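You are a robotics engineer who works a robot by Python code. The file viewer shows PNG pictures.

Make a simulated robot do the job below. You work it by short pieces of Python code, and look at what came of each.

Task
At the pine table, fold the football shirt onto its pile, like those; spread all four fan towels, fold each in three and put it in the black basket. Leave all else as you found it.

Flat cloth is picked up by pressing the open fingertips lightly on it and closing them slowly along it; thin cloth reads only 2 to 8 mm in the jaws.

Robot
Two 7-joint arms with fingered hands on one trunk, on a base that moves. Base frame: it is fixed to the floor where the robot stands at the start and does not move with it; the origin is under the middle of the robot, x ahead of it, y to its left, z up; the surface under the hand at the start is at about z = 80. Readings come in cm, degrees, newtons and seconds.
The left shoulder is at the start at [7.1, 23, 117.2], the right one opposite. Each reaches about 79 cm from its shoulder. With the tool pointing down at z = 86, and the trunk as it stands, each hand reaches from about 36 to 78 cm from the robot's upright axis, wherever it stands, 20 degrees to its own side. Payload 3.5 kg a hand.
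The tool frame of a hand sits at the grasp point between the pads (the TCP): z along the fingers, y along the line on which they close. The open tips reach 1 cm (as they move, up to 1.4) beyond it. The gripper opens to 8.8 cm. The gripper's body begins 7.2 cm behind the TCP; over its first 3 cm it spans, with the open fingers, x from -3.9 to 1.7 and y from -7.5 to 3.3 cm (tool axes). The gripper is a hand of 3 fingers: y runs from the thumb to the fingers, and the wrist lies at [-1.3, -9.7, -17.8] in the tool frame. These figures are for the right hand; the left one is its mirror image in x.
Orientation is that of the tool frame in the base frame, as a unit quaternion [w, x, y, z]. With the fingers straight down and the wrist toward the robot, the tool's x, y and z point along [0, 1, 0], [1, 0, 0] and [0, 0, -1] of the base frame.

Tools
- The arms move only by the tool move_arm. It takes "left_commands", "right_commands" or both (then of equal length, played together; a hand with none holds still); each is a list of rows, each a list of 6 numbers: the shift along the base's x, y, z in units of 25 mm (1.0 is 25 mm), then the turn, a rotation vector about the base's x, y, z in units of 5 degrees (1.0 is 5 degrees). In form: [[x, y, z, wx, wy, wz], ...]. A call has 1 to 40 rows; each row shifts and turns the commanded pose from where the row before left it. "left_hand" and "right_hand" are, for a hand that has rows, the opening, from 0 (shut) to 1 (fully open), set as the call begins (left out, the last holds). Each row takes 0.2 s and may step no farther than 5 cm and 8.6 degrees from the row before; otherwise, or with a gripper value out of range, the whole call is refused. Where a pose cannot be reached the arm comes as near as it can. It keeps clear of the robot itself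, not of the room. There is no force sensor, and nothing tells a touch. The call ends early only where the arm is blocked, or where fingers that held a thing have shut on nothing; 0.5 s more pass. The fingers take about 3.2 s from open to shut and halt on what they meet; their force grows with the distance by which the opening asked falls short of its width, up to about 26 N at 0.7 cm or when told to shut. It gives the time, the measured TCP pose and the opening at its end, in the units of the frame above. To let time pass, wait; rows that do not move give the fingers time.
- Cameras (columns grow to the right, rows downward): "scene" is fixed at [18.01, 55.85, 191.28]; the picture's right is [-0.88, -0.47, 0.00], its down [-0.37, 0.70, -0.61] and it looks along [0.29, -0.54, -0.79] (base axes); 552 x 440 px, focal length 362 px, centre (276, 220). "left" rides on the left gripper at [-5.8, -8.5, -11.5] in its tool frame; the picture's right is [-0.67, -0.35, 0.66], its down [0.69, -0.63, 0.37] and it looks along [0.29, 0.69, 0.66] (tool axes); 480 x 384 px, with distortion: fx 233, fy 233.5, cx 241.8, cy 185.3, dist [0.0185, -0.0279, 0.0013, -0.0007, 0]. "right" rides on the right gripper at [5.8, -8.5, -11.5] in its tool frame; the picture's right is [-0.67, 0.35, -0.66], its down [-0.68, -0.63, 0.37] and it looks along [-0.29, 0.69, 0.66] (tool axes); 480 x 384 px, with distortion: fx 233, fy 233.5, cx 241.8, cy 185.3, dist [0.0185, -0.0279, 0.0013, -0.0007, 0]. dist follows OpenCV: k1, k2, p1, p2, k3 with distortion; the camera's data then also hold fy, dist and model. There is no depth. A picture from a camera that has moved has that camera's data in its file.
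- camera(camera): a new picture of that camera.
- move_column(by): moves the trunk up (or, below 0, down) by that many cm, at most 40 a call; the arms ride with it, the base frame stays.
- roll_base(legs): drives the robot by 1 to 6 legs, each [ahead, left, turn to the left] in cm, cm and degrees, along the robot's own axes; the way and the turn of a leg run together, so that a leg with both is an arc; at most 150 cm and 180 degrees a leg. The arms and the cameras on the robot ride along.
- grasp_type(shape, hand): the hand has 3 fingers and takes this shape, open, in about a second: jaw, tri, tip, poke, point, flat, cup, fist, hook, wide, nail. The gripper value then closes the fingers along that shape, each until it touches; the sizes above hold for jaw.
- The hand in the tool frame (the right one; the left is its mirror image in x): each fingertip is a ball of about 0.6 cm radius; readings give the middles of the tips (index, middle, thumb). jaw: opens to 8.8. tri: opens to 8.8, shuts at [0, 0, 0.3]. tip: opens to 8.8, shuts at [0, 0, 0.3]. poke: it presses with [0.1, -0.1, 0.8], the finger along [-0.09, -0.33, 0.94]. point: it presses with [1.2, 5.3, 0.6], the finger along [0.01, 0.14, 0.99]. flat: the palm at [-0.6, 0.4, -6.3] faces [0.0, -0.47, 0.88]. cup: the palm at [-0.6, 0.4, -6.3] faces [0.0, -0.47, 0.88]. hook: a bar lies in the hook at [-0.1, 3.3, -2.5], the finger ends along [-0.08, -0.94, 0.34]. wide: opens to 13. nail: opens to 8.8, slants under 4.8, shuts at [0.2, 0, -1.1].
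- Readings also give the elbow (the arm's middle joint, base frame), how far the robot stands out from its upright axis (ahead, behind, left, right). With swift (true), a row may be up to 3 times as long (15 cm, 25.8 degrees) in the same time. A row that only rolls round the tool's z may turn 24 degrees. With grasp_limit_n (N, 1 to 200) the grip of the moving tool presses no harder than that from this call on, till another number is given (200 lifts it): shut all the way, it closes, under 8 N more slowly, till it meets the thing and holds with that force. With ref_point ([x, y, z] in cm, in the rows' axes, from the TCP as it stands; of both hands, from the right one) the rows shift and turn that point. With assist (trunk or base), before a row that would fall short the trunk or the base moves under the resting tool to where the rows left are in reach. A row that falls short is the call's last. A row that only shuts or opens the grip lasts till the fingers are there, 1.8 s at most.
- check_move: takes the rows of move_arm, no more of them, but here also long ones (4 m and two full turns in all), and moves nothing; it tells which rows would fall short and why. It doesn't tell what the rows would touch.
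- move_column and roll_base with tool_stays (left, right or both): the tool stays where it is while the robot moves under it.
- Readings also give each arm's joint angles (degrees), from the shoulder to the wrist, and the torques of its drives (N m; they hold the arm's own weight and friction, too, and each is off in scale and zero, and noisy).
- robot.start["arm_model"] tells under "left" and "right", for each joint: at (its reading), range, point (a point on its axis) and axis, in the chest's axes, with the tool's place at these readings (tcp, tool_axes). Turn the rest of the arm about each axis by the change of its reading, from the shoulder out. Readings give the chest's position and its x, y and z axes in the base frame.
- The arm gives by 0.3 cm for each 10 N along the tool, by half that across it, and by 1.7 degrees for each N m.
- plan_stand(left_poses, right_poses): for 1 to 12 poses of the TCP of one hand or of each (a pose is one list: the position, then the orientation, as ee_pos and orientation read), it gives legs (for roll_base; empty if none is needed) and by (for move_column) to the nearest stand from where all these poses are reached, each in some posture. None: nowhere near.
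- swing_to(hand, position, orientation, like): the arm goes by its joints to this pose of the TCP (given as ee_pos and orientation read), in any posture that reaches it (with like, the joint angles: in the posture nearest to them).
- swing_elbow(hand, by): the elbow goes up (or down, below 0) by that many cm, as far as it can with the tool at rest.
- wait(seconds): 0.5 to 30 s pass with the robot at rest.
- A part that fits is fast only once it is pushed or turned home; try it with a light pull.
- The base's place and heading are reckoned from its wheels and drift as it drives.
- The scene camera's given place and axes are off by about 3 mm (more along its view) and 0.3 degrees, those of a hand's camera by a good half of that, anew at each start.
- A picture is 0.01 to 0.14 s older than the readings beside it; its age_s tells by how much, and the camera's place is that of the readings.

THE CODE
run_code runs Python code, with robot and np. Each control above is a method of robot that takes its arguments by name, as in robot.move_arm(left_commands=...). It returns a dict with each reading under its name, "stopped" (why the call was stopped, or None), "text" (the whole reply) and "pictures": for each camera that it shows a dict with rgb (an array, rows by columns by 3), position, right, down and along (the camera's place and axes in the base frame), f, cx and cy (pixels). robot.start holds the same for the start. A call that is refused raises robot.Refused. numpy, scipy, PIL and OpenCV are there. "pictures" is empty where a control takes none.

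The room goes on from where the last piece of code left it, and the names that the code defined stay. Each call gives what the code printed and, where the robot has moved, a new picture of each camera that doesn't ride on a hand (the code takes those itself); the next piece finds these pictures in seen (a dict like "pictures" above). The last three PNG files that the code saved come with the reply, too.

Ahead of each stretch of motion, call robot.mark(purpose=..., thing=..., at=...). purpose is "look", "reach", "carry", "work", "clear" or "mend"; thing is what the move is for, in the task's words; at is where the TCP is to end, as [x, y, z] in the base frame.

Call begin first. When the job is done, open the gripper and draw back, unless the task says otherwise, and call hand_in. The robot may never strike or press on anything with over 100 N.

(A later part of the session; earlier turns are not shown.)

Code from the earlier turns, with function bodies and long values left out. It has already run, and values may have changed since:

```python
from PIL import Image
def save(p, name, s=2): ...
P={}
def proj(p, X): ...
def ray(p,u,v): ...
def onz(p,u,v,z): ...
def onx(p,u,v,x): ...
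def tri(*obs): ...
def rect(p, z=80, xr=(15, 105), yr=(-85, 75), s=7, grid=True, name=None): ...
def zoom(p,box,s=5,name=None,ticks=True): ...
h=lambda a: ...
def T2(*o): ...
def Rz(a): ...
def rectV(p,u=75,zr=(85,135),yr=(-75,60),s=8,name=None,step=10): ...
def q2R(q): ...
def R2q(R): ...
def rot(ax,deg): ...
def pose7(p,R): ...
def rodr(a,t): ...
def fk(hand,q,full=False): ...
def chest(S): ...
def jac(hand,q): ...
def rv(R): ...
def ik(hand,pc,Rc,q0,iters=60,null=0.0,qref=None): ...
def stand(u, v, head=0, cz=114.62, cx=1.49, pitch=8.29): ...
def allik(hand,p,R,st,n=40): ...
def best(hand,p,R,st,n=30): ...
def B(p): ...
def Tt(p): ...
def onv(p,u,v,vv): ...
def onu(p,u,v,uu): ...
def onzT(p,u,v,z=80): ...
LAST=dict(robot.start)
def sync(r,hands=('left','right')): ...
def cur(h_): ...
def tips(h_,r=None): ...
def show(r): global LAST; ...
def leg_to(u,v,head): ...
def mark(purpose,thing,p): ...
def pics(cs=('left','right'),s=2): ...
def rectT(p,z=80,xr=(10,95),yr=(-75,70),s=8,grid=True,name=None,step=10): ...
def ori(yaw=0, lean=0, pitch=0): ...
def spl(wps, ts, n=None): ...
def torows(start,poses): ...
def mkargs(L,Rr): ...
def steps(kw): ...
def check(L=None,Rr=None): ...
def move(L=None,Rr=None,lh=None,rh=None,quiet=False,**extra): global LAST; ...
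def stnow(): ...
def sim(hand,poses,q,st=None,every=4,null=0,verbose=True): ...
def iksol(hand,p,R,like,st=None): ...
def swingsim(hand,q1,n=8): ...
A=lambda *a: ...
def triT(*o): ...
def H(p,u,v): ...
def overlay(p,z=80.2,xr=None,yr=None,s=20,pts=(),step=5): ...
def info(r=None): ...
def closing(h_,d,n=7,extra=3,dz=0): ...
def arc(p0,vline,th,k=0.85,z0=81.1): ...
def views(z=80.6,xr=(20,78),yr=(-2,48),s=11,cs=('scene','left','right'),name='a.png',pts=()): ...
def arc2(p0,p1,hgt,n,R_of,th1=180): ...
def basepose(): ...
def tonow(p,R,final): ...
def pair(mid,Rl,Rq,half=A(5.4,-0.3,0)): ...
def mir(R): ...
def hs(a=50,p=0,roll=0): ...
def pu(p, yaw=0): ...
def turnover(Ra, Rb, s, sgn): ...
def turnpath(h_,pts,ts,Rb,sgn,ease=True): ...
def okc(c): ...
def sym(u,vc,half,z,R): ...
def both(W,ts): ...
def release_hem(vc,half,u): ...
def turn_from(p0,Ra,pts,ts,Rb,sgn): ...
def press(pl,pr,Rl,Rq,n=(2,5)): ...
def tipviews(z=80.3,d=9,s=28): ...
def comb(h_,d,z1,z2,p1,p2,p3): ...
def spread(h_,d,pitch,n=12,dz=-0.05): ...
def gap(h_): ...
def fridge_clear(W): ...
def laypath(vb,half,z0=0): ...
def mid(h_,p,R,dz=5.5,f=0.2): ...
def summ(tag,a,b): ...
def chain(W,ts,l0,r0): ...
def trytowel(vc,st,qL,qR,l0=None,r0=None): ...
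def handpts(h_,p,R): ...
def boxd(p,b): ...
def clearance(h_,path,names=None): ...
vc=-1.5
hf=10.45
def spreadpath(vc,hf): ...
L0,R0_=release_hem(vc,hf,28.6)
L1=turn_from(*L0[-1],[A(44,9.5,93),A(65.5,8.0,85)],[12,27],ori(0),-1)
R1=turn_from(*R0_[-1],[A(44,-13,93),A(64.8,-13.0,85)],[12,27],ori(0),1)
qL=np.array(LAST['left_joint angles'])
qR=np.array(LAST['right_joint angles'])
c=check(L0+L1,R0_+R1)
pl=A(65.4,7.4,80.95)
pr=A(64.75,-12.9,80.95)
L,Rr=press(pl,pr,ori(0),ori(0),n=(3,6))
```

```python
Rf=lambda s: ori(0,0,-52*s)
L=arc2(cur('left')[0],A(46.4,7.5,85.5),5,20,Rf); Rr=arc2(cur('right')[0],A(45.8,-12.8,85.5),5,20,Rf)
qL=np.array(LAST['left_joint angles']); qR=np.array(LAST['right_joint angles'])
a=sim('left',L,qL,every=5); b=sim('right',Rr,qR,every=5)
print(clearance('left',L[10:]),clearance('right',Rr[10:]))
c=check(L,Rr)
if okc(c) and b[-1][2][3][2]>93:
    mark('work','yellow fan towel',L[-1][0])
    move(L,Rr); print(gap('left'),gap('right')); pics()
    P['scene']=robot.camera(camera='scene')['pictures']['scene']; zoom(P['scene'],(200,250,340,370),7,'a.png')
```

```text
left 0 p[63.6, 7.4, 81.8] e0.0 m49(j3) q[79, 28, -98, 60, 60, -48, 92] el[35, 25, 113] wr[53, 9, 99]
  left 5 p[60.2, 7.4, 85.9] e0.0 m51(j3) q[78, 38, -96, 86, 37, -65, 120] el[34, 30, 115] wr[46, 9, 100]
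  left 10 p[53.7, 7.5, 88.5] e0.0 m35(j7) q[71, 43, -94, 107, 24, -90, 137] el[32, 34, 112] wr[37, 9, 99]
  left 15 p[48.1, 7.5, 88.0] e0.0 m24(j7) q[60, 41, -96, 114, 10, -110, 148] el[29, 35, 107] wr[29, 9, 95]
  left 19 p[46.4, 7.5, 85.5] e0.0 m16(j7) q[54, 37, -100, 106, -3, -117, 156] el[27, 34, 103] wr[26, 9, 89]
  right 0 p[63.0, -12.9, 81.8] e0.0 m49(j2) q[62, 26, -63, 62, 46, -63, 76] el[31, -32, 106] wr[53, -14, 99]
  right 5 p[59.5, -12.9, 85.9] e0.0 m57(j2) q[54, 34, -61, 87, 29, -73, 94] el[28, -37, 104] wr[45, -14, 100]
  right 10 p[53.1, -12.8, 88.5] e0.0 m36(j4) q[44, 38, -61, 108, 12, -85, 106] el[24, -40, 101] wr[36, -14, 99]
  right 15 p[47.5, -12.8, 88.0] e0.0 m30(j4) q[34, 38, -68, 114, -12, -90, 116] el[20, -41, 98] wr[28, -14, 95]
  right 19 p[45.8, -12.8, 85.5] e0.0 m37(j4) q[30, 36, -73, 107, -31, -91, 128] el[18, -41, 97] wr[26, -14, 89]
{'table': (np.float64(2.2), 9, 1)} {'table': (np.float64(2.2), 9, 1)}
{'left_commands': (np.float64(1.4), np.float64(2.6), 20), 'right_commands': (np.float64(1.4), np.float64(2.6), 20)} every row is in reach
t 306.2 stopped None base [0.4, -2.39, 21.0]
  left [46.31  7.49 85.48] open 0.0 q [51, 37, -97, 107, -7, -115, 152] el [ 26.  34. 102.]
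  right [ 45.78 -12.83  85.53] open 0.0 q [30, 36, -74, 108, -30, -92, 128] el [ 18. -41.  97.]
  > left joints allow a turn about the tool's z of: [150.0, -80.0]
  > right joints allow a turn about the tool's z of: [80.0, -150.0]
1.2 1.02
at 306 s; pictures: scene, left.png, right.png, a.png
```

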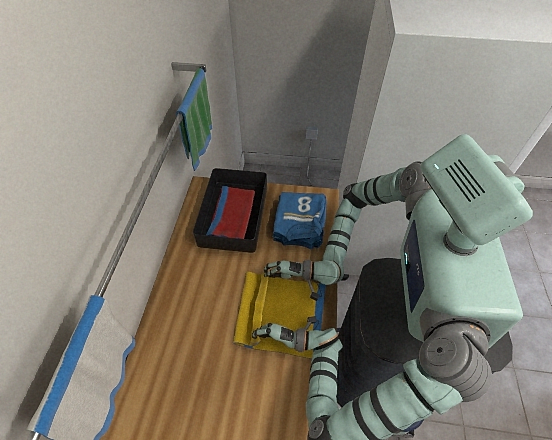

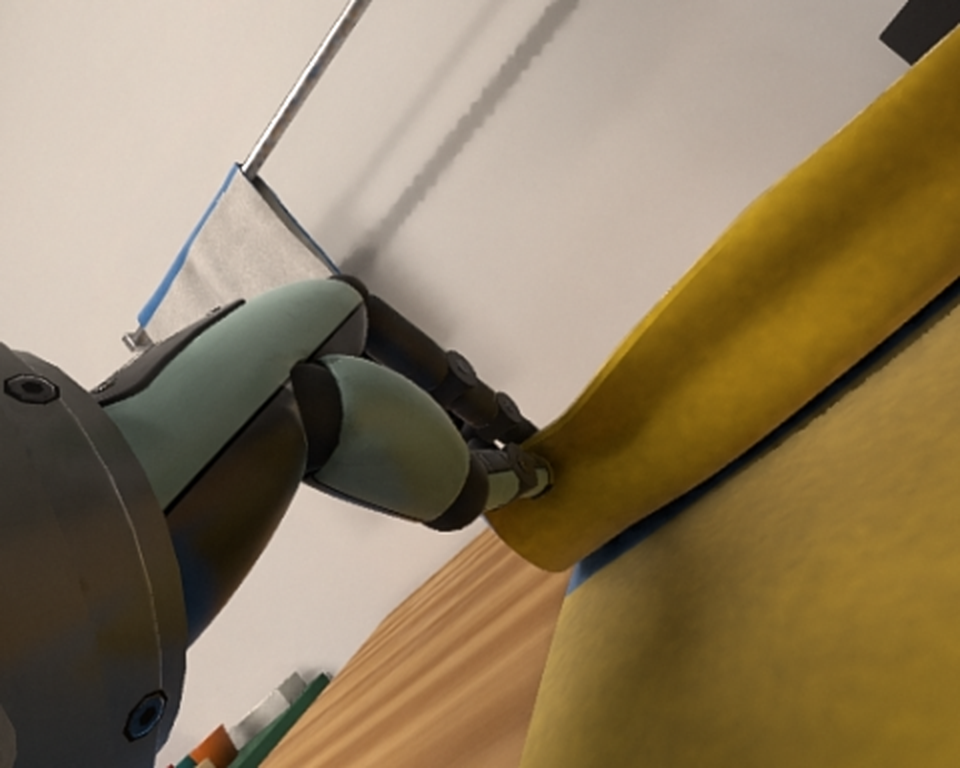

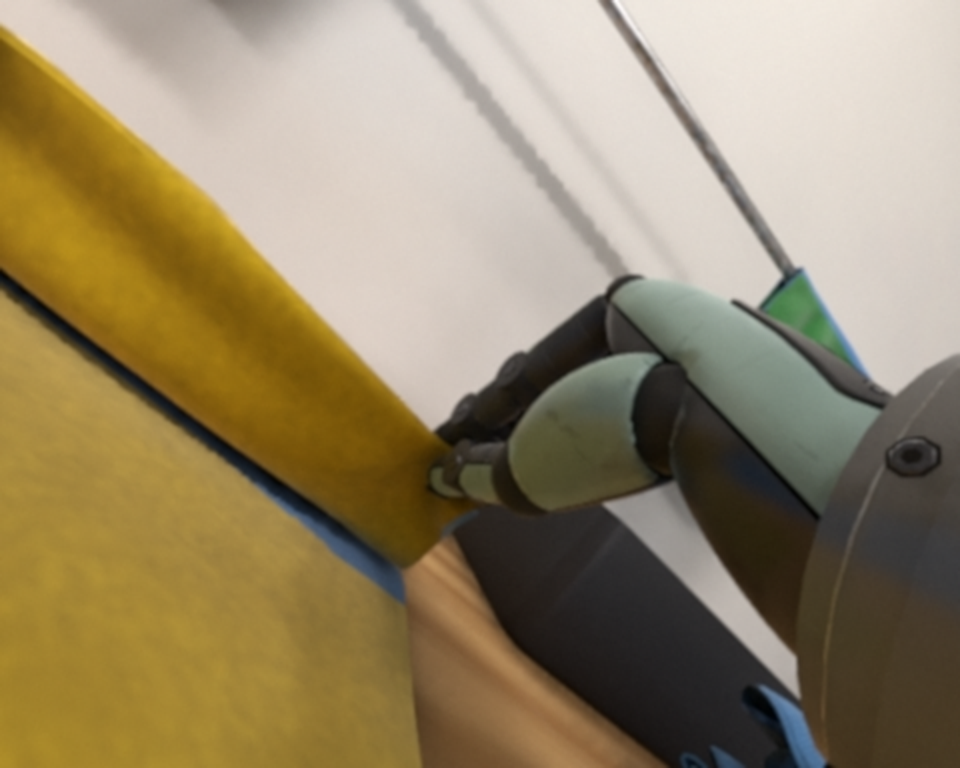

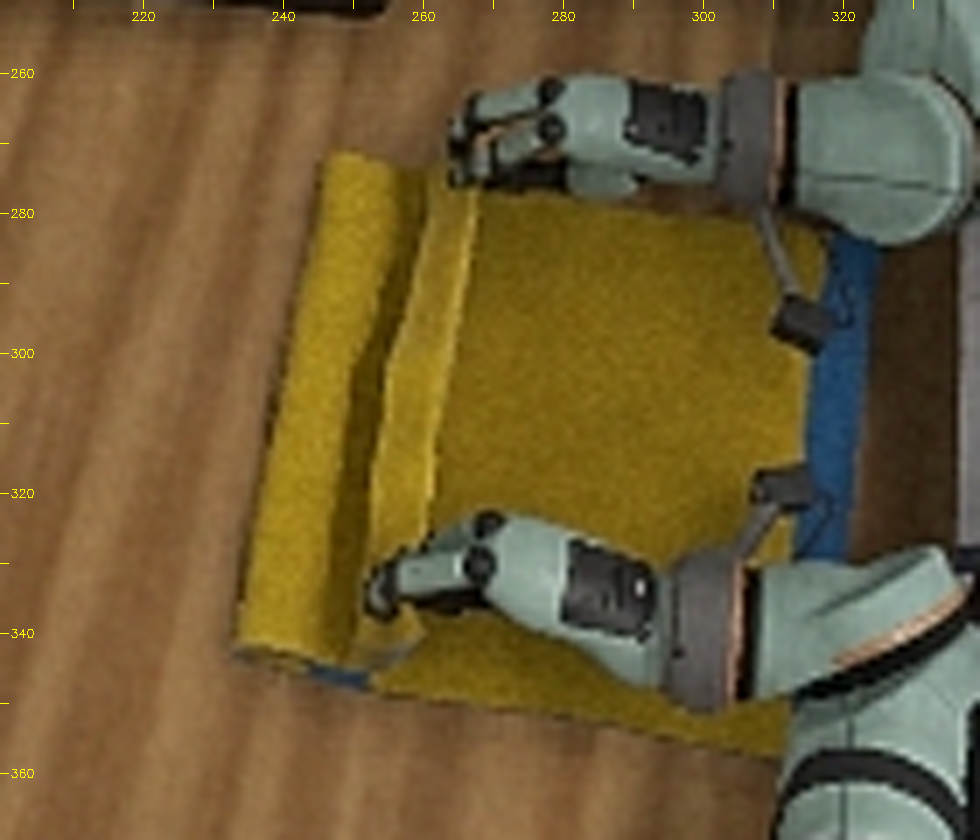

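```python
Image.fromarray(overlay(P['scene'],z=81,xr=(22,62),yr=(-20,14),s=22,step=2)).save('a.png')
print([onv(P['left'],h(a_),h(b_),9.7).round(1) for a_,b_ in [(487,517),(505,548),(530,566),(560,572),(572,568),(567,595)]])
print([onv(P['right'],h(a_),h(b_),-15).round(1) for a_,b_ in [(478,512),(445,535),(420,560),(403,568),(405,601)]])
```

```text
[array([46.9,  9.7, 84.4]), array([46.4,  9.7, 83.3]), array([46.9,  9.7, 82.2]), array([48.3,  9.7, 81.1]), array([49.3,  9.7, 80.6]), array([47.5,  9.7, 80.6])]
[array([ 46.7, -15. ,  84.5]), array([ 47.4, -15. ,  83.1]), array([ 47.6, -15. ,  81.8]), array([ 48.2, -15. ,  81. ]), array([ 46.4, -15. ,  80.8])]
at 306 s; pictures: a.png
```

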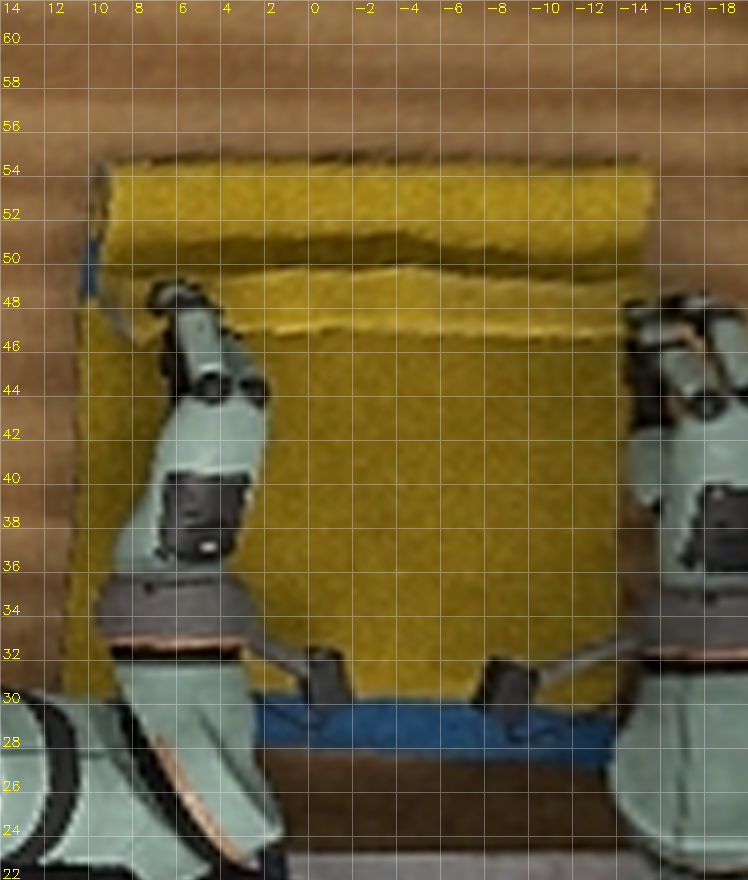

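```python
Rf=ori(0,0,-52)
L=spl([cur('left'),(A(44.8,7.6,84.5),Rf),(A(43.6,7.7,83.6),Rf)],[0,3,6]); Rr=spl([cur('right'),(A(44.4,-12.7,84.5),Rf),(A(43.2,-12.6,83.6),Rf)],[0,3,6])
print(clearance('left',L),clearance('right',Rr))
c=check(L,Rr)
if okc(c):
    move(L,Rr); print(gap('left'),gap('right')); pics()
    P['scene']=robot.camera(camera='scene')['pictures']['scene']; Image.fromarray(overlay(P['scene'],z=81,xr=(22,62),yr=(-20,14),s=22,step=2)).save('a.png')
```

```text
{'table': (np.float64(0.3), 5, 1)} {'table': (np.float64(0.3), 5, 1)}
{'left_commands': (np.float64(0.7), np.float64(0.0), 6), 'right_commands': (np.float64(0.6), np.float64(0.0), 6)} every row is in reach
t 307.9 stopped None base [0.4, -2.39, 21.0]
  left [43.51  7.69 83.58] open 0.0 q [46, 36, -98, 107, -10, -117, 153] el [ 24.  34. 101.]
  right [ 43.19 -12.6   83.68] open 0.0 q [28, 35, -76, 107, -33, -94, 131] el [ 16. -40.  96.]
  > left joints allow a turn about the tool's z of: [200.0, -80.0]
  > right joints allow a turn about the tool's z of: [80.0, -200.0]
1.2 1.02
at 308 s; pictures: scene, left.png, right.png, a.png
```

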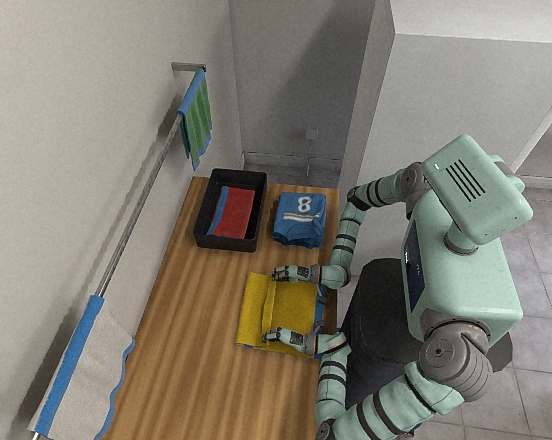

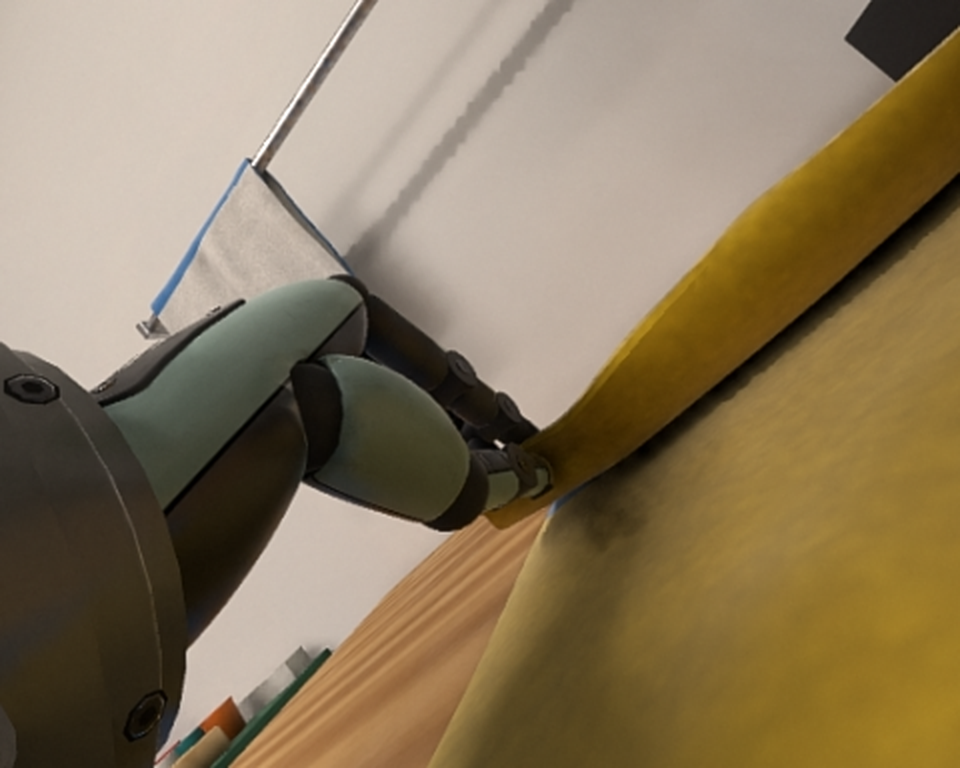

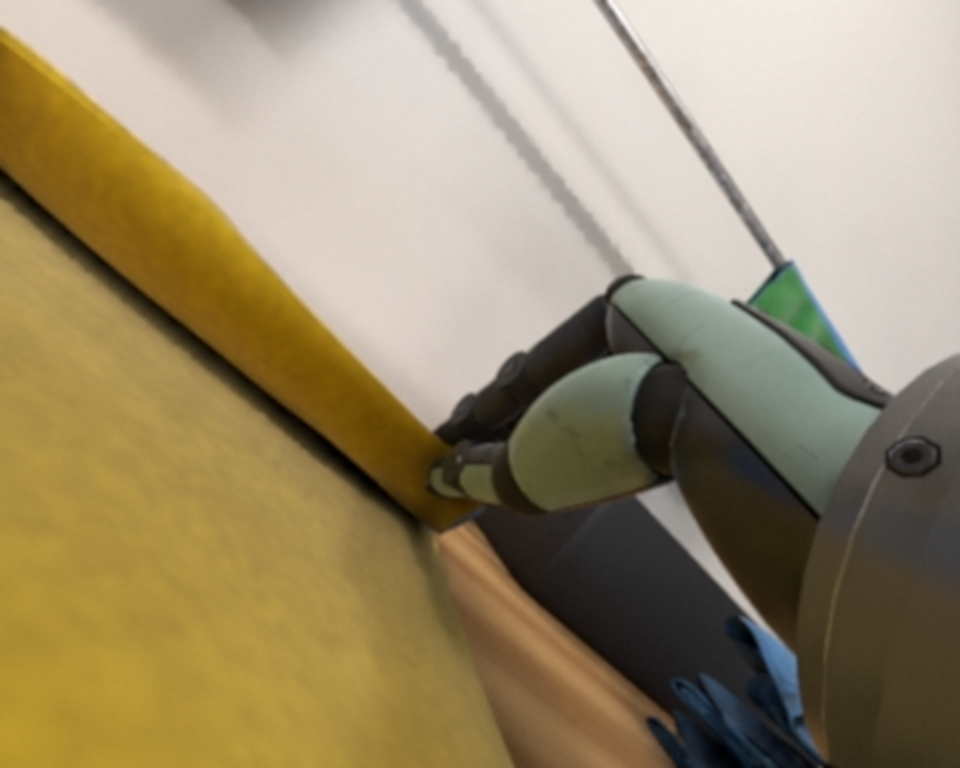

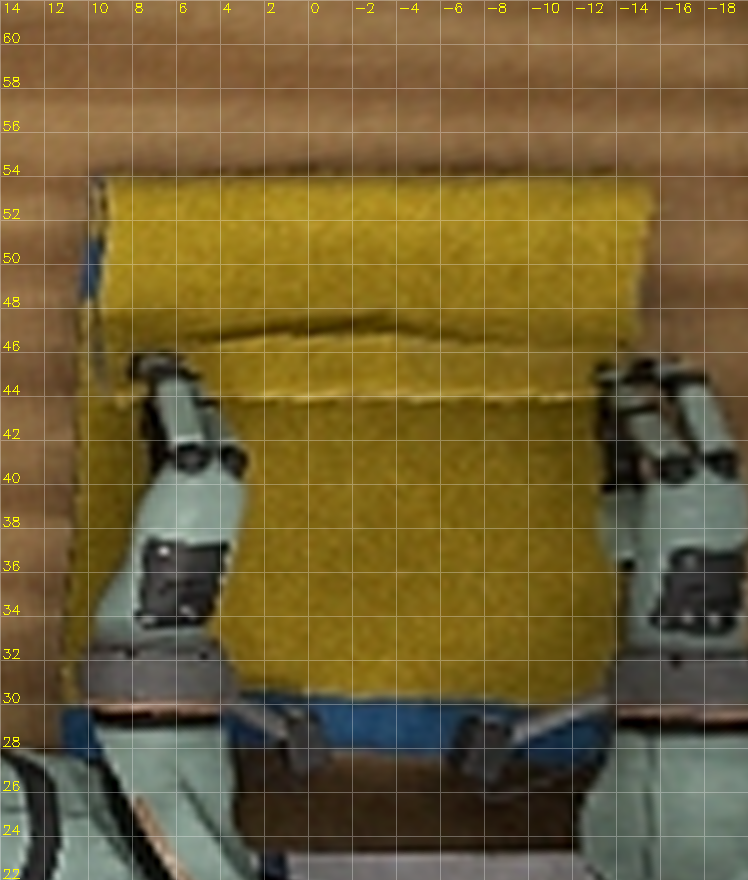

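```python
mark('clear','yellow fan towel',A(40,7.7,87))
L=spl([cur('left'),(A(43.3,7.7,83.9),Rf),(A(40,7.7,87),ori(0,0,-35))],[0,2,7]); Rr=spl([cur('right'),(A(42.9,-12.6,83.9),Rf),(A(39.6,-12.4,87),ori(0,0,-35))],[0,2,7])
move(L,Rr,lh=0.48,rh=0.48); pics()
P['scene']=robot.camera(camera='scene')['pictures']['scene']; views(z=80.8,xr=(22,62),yr=(-20,14),s=15)
```

```text
t 309.8 stopped None base [0.4, -2.39, 21.0]
  left [39.92  7.73 87.03] open 4.28 q [46, 43, -89, 127, 9, -118, 140] el [ 24.  37. 102.]
  right [ 39.52 -12.44  87.1 ] open 4.25 q [25, 38, -69, 127, -9, -101, 113] el [ 16. -42.  96.]
  > left joints allow a turn about the tool's z of: [200.0, -80.0]
  > right joints allow a turn about the tool's z of: [70.0, -150.0]
at 310 s; pictures: scene, left.png, right.png, a.png
```

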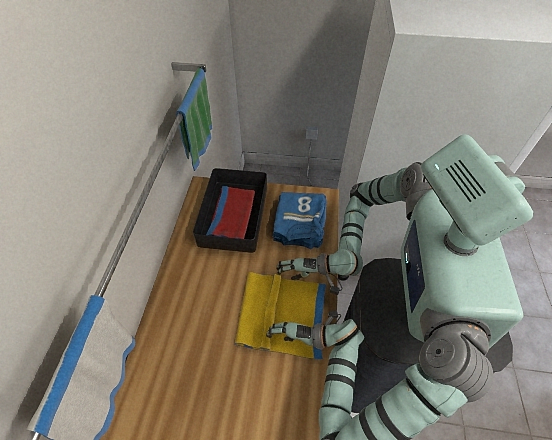

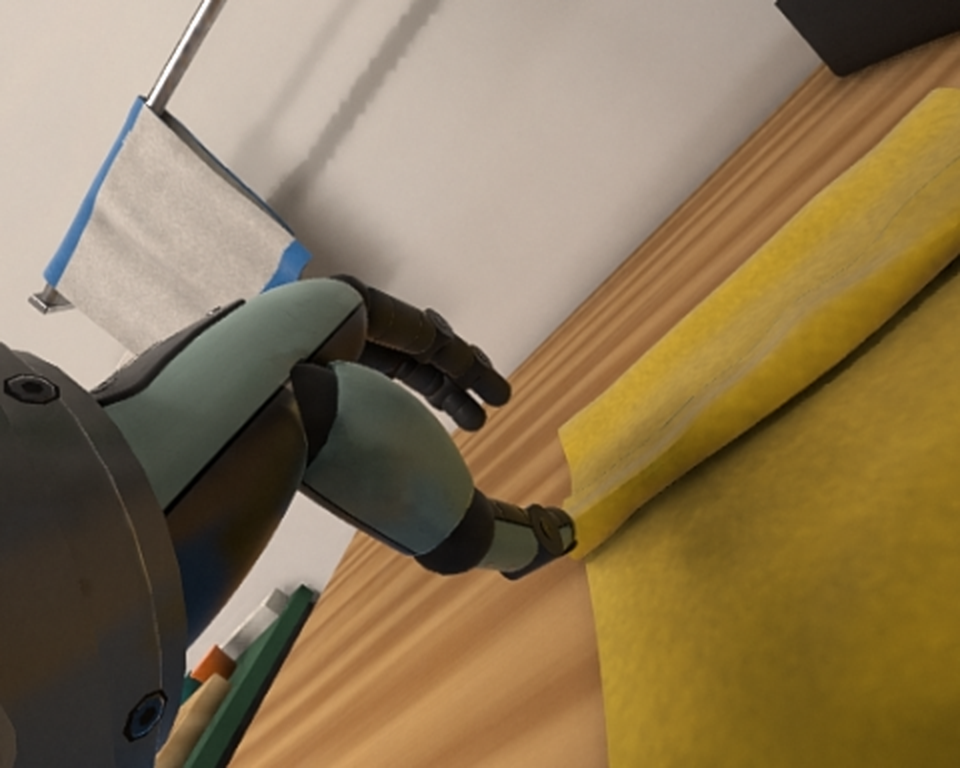

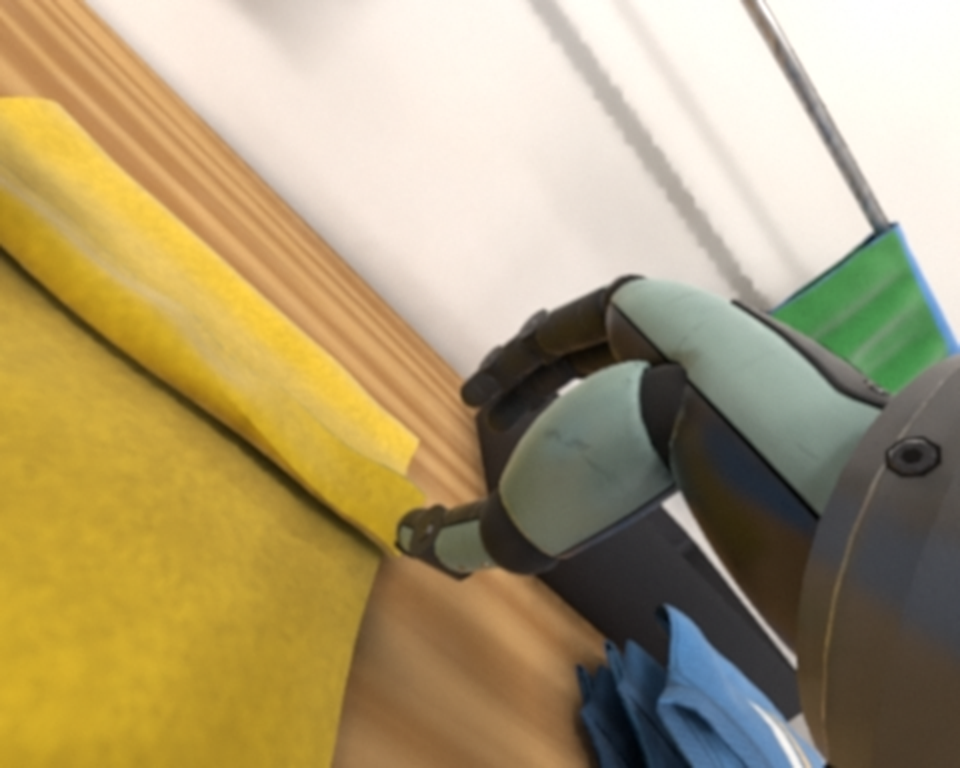

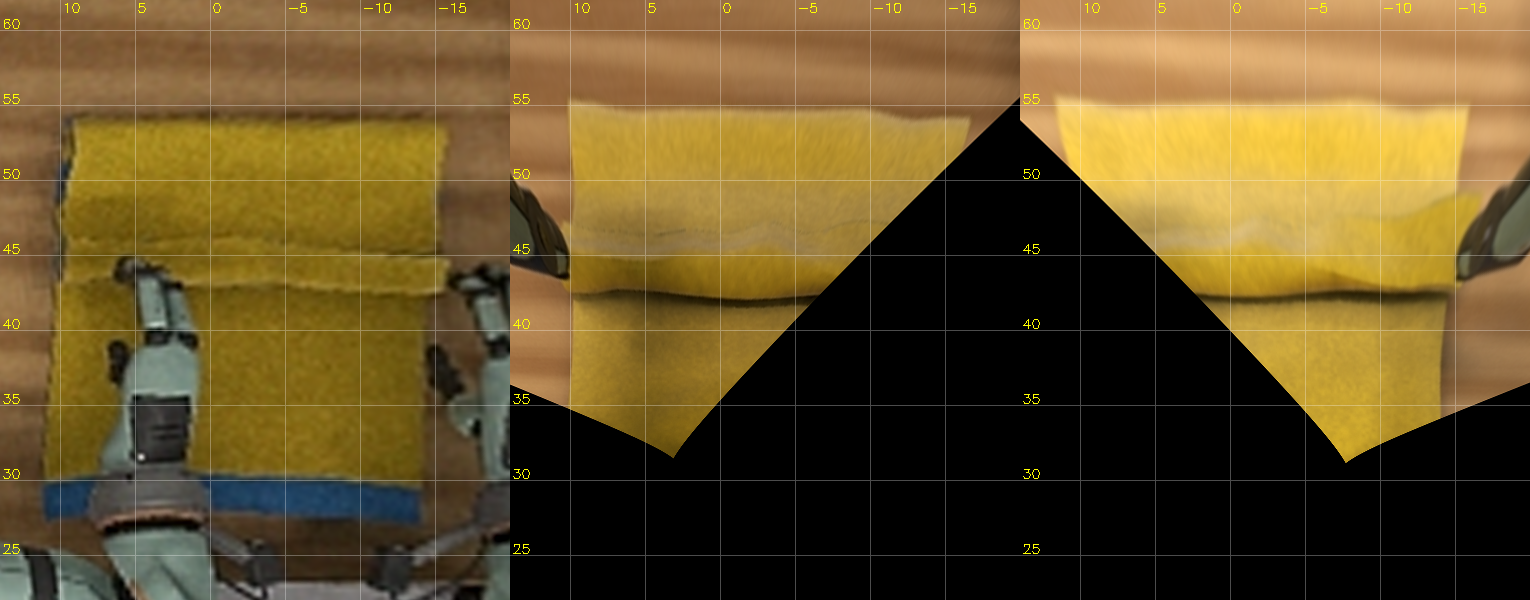

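```python
a_=zoom(P['right'],(130,190,250,300),7); b_=zoom(P['left'],(260,190,380,300),7); Image.fromarray(np.hstack([b_,a_])).save('a.png')
zoom(P['scene'],(230,262,310,362),9,'b.png')
print([onv(P['right'],h(a_),h(b_),-15).round(1) for a_,b_ in [(425,495),(405,473),(398,552),(385,555),(418,440)]])
print([onv(P['left'],h(a_),h(b_),9.8).round(1) for a_,b_ in [(563,502),(571,497),(582,560),(558,430)]])
```

```text
[array([ 45.2, -15. ,  82.6]), array([ 49.3, -15. ,  80.9]), array([ 42.5, -15. ,  81.2]), array([ 43.1, -15. ,  80.3]), array([ 52.2, -15. ,  81.7])]
[array([45.4,  9.8, 81.7]), array([46.6,  9.8, 81. ]), array([42.1,  9.8, 81. ]), array([54. ,  9.8, 81.2])]
at 310 s; pictures: a.png, b.png
```

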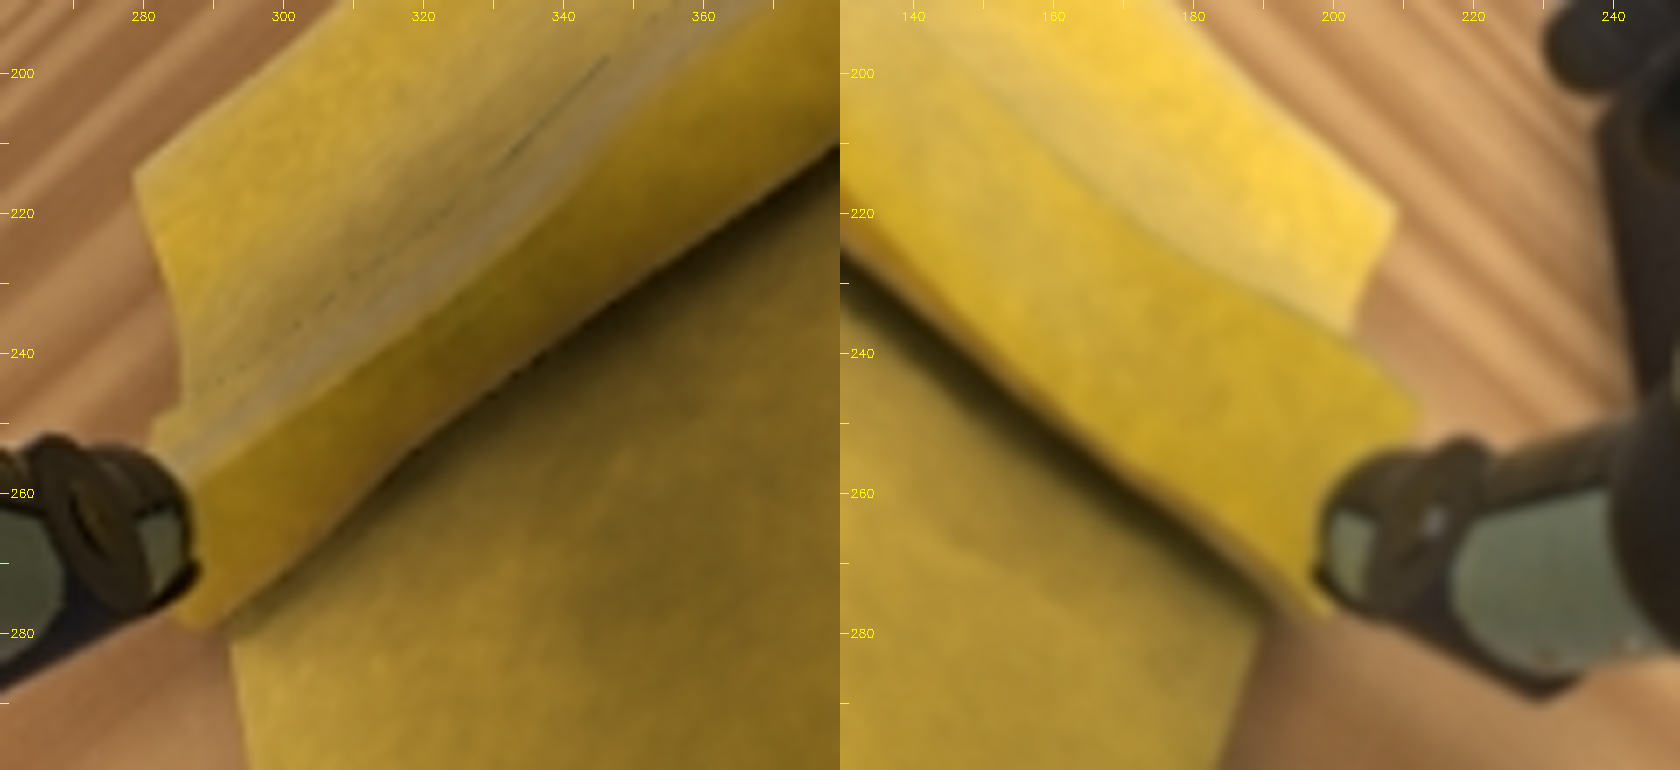

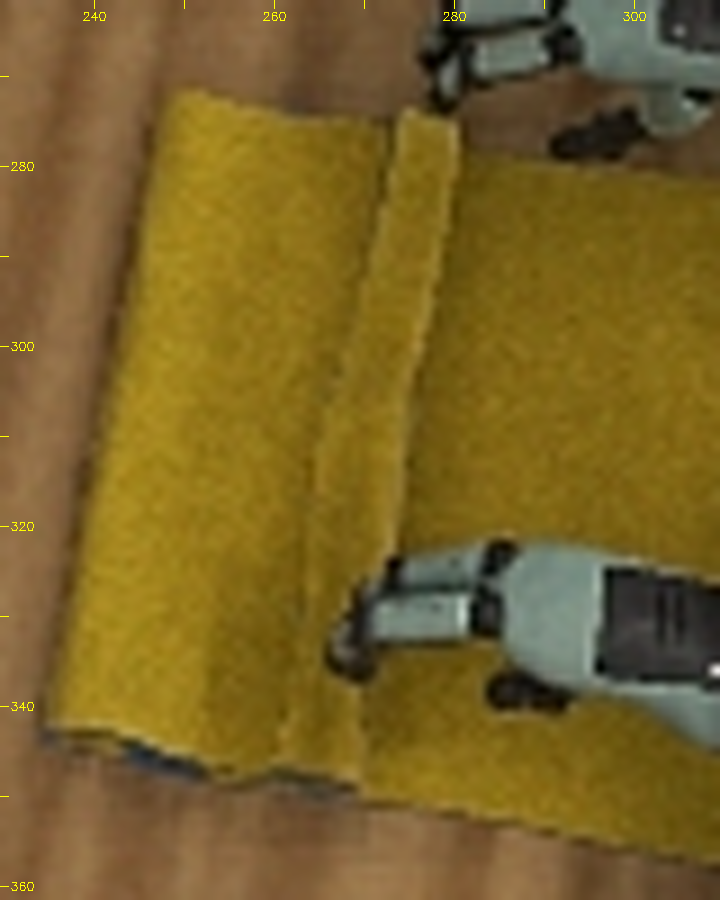

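```python
def brush(h_,v,u0,u1,z,pit,uend,zend,pend,nin=7):
    p,R=cur(h_); sg=np.sign(u1-u0)
    return spl([(p,R),(A(u0-0.3*sg,v,z+1.6),ori(0,0,pit)),(A(u0,v,z),ori(0,0,pit)),(A(u1,v,z),ori(0,0,pit)),(A(uend,v,zend),ori(0,0,pend))],[0,nin,nin+3,nin+13,nin+16])
L=brush('left',6.3,44.7,36,82.5,12,33.5,84.5,5); Rr=brush('right',-11.3,44.7,36,82.5,12,33.5,84.5,5)
qL=np.array(LAST['left_joint angles']); qR=np.array(LAST['right_joint angles'])
a=sim('left',L,qL,every=5); b=sim('right',Rr,qR,every=5)
c=check(L,Rr)
if okc(c):
    mark('work','yellow fan towel',L[-1][0])
    move(L[:10],Rr[:10],lh=0.44,rh=0.44,quiet=True); info()
    dzl=81.7-tips('left')[:2,2].mean(); dzr=81.7-tips('right')[:2,2].mean(); print(dzl,dzr)
    dzl=np.clip(dzl,-0.2,0.2); dzr=np.clip(dzr,-0.2,0.2)
    move([(p+A(0,0,dzl),R) for p,R in L[10:]],[(p+A(0,0,dzr),R) for p,R in Rr[10:]]); pics()
    P['scene']=robot.camera(camera='scene')['pictures']['scene']; views(z=80.8,xr=(22,62),yr=(-20,14),s=15)
```

```text
left 0 p[41.2, 7.4, 86.7] e0.0 m19(j4) q[49, 43, -86, 125, 17, -113, 137] el[25, 37, 104] wr[24, 9, 98]
  left 5 p[44.9, 6.3, 84.6] e0.0 m34(j4) q[62, 43, -77, 110, 60, -92, 115] el[30, 35, 109] wr[37, 8, 103]
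  left 10 p[44.4, 6.3, 82.5] e0.0 m39(j4) q[62, 41, -78, 105, 65, -89, 110] el[30, 34, 109] wr[39, 8, 102]
  left 15 p[40.1, 6.3, 82.5] e0.0 m31(j4) q[60, 43, -79, 113, 64, -94, 118] el[29, 35, 108] wr[34, 8, 102]
  left 20 p[35.2, 6.3, 82.8] e0.0 m20(j4) q[58, 43, -82, 124, 61, -104, 130] el[28, 36, 107] wr[29, 8, 102]
  left 22 p[33.5, 6.3, 84.5] e0.0 m14(j4) q[57, 43, -84, 130, 59, -112, 137] el[28, 36, 107] wr[25, 8, 103]
  right 0 p[40.9, -12.1, 86.7] e0.0 m19(j4) q[28, 37, -65, 125, 2, -100, 109] el[17, -41, 96] wr[24, -13, 98]
  right 5 p[44.9, -11.3, 84.6] e0.0 m35(j4) q[39, 30, -48, 109, 52, -108, 95] el[23, -37, 98] wr[37, -13, 103]
  right 10 p[44.4, -11.3, 82.5] e0.0 m41(j4) q[39, 28, -47, 103, 58, -108, 93] el[23, -36, 98] wr[39, -13, 102]
  right 15 p[40.1, -11.3, 82.5] e0.0 m32(j4) q[34, 29, -49, 112, 58, -114, 99] el[21, -37, 97] wr[34, -13, 102]
  right 20 p[35.2, -11.3, 82.8] e0.0 m21(j4) q[28, 30, -52, 123, 54, -120, 106] el[18, -38, 95] wr[29, -13, 102]
  right 22 p[33.5, -11.3, 84.5] e0.0 m14(j4) q[26, 31, -53, 130, 50, -125, 110] el[17, -39, 95] wr[25, -13, 103]
{'left_commands': (np.float64(1.3), np.float64(6.7), 23), 'right_commands': (np.float64(1.4), np.float64(6.7), 23)} every row is in reach
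   left cmd [44.7  6.3 82.5] tips [[47.04, 5.81, 81.67], [47.09, 7.18, 81.72], [42.05, 6.34, 82.89]] tq [12.76, 2.76, 5.39, 2.42, -0.27, -0.09, 0.01]
   right cmd [ 44.7 -11.3  82.5] tips [[47.09, -10.85, 81.71], [47.04, -12.22, 81.79], [42.1, -11.26, 82.8]] tq [10.29, 2.12, 4.04, 4.35, -0.2, -0.02, 0.06]
0.005637414684215969 -0.05173507184842663
t 315.2 stopped None base [0.4, -2.39, 21.0]
  left [33.43  6.3  84.5 ] open 3.82 q [57, 43, -84, 131, 59, -113, 138] el [ 28.  36. 107.]
  right [ 33.42 -11.3   84.54] open 3.92 q [26, 30, -53, 130, 50, -126, 110] el [ 16. -38.  95.]
  > left joints allow a turn about the tool's z of: [80.0, -20.0]
  > right joints allow a turn about the tool's z of: [40.0, -320.0]
at 315 s; pictures: scene, left.png, right.png, a.png
```

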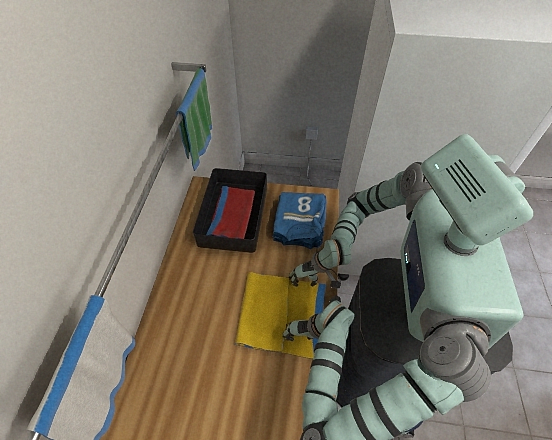

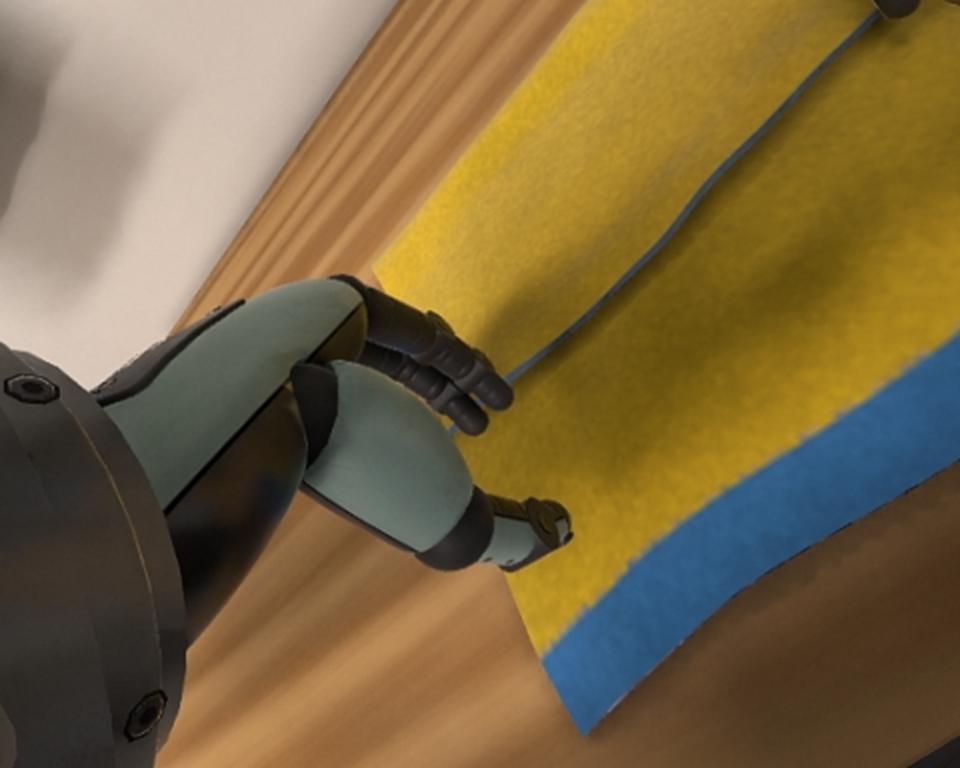

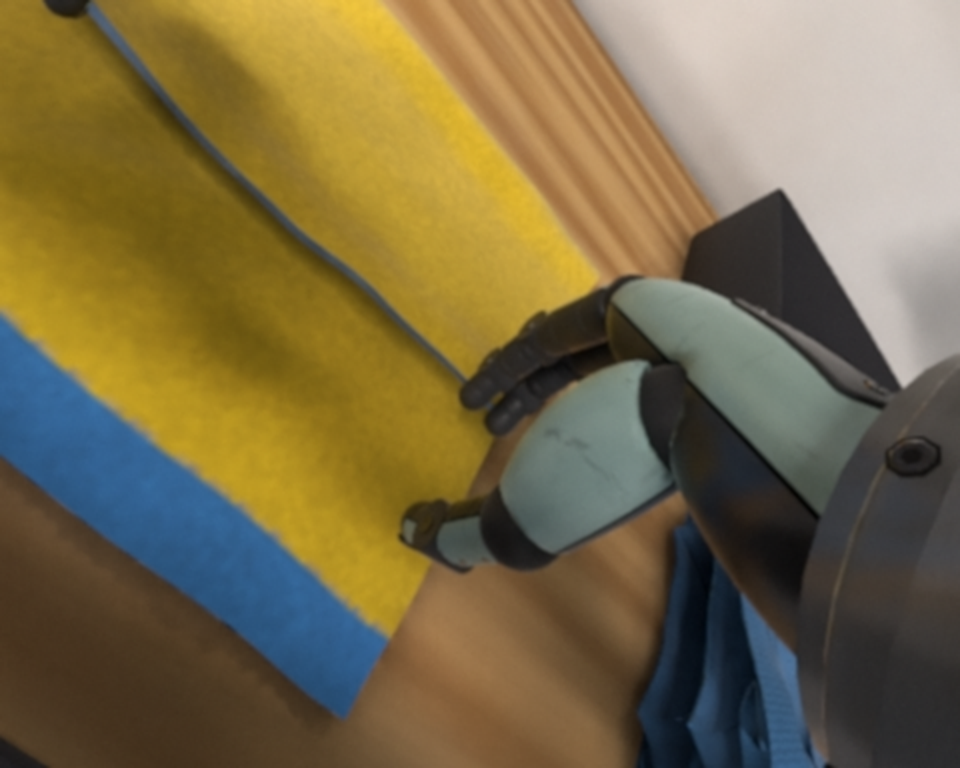

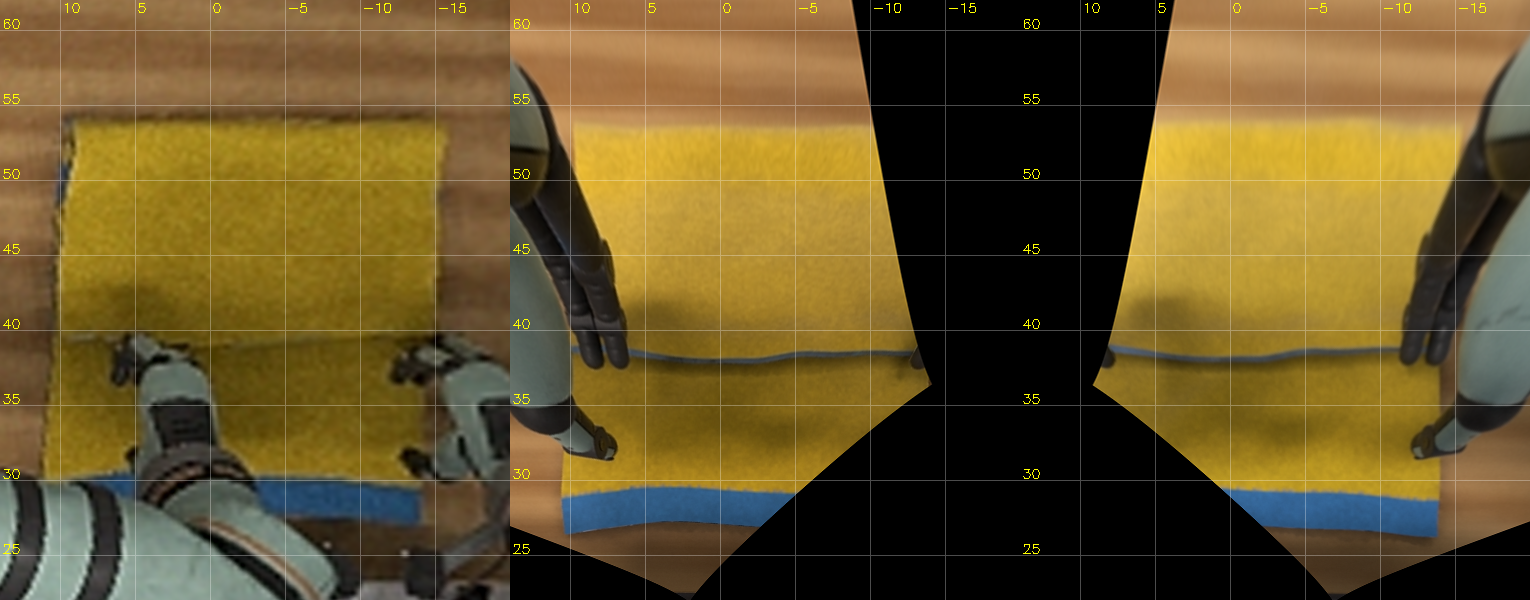

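```python
print(onzT(P['left'],h(585),h(736),80.3).round(2),onzT(P['right'],h(345),h(717),80.3).round(2),onzT(P['left'],h(630),h(695),80.3).round(2),onzT(P['right'],h(300),h(680),80.3).round(2))
pl=A(29.55,8.4,80.95); pr=A(29.4,-11.8,80.95)
L=spl([cur('left'),(pl+A(0.3,-0.2,1.8),ori(0)),(pl,ori(0))],[0,4,8]); Rr=spl([cur('right'),(pr+A(0.3,0,1.8),ori(0)),(pr,ori(0))],[0,4,8])
qL=np.array(LAST['left_joint angles']); qR=np.array(LAST['right_joint angles'])
a=sim('left',L,qL,every=7); b=sim('right',Rr,qR,every=7)
c=check(L,Rr)
if okc(c):
    mark('reach','yellow fan towel',pl)
    move(L,Rr,quiet=True); info()
    mark('work','yellow fan towel',pl)
    move(closing('left',1.65,7,3),closing('right',1.65,7,3),lh=0,rh=0); info(); print(gap('left'),gap('right'))
    pics()
```

```text
[26.4  10.56 80.3 ] [ 26.31 -14.04  80.3 ] [26.66  8.46 80.3 ] [ 26.49 -12.1   80.3 ]
  left 0 p[32.2, 7.0, 84.1] e0.0 m11(j4) q[55, 44, -85, 133, 56, -114, 140] el[27, 36, 106] wr[24, 8, 102]
  left 7 p[29.6, 8.4, 80.9] e0.0 m10(j4) q[49, 44, -92, 134, 43, -115, 143] el[25, 37, 104] wr[20, 10, 99]
  right 0 p[32.2, -11.5, 84.0] e0.0 m13(j4) q[24, 32, -56, 131, 46, -124, 111] el[15, -39, 95] wr[24, -13, 102]
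  right 7 p[29.4, -11.8, 80.9] e0.0 m12(j4) q[21, 35, -65, 132, 31, -116, 113] el[13, -41, 95] wr[20, -13, 99]
{'left_commands': (np.float64(1.5), np.float64(1.3), 8), 'right_commands': (np.float64(1.4), np.float64(1.3), 8)} every row is in reach
   left cmd [29.55  8.4  80.95] tips [[32.01, 7.88, 80.91], [32.06, 9.25, 80.97], [26.89, 8.4, 81.06]] tq [6.48, 2.85, 1.82, 2.93, 0.33, 0.31, -0.02]
   right cmd [ 29.4  -11.8   80.95] tips [[32.05, -11.29, 80.91], [31.85, -12.73, 80.99], [26.82, -11.74, 80.92]] tq [2.92, 1.51, 0.91, 2.97, 0.36, 0.06, 0.01]
t 319.9 stopped None base [0.4, -2.39, 21.0]
  left [31.16  8.37 81.29] open 0.0 q [51, 45, -91, 133, 44, -112, 141] el [ 26.  38. 105.]
  right [ 30.97 -11.81  81.26] open 0.0 q [22, 34, -63, 130, 34, -117, 112] el [ 14. -40.  95.]
  > left joints allow a turn about the tool's z of: [240.0, -70.0]
  > right joints allow a turn about the tool's z of: [60.0, -90.0]
   left cmd [31.2   8.4  80.95] tips [[31.47, 7.88, 80.86], [31.59, 9.17, 81.04], [30.2, 8.21, 80.95]] tq [6.42, 3.77, 1.79, 2.35, 0.58, 0.2, -0.1]
   right cmd [ 31.05 -11.8   80.95] tips [[31.23, -11.18, 80.94], [31.4, -12.5, 81.07], [29.82, -11.67, 81.03]] tq [4.47, 1.92, 1.62, 3.09, 0.08, 0.24, 0.01]
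1.33 1.5
at 320 s; pictures: scene, left.png, right.png
```

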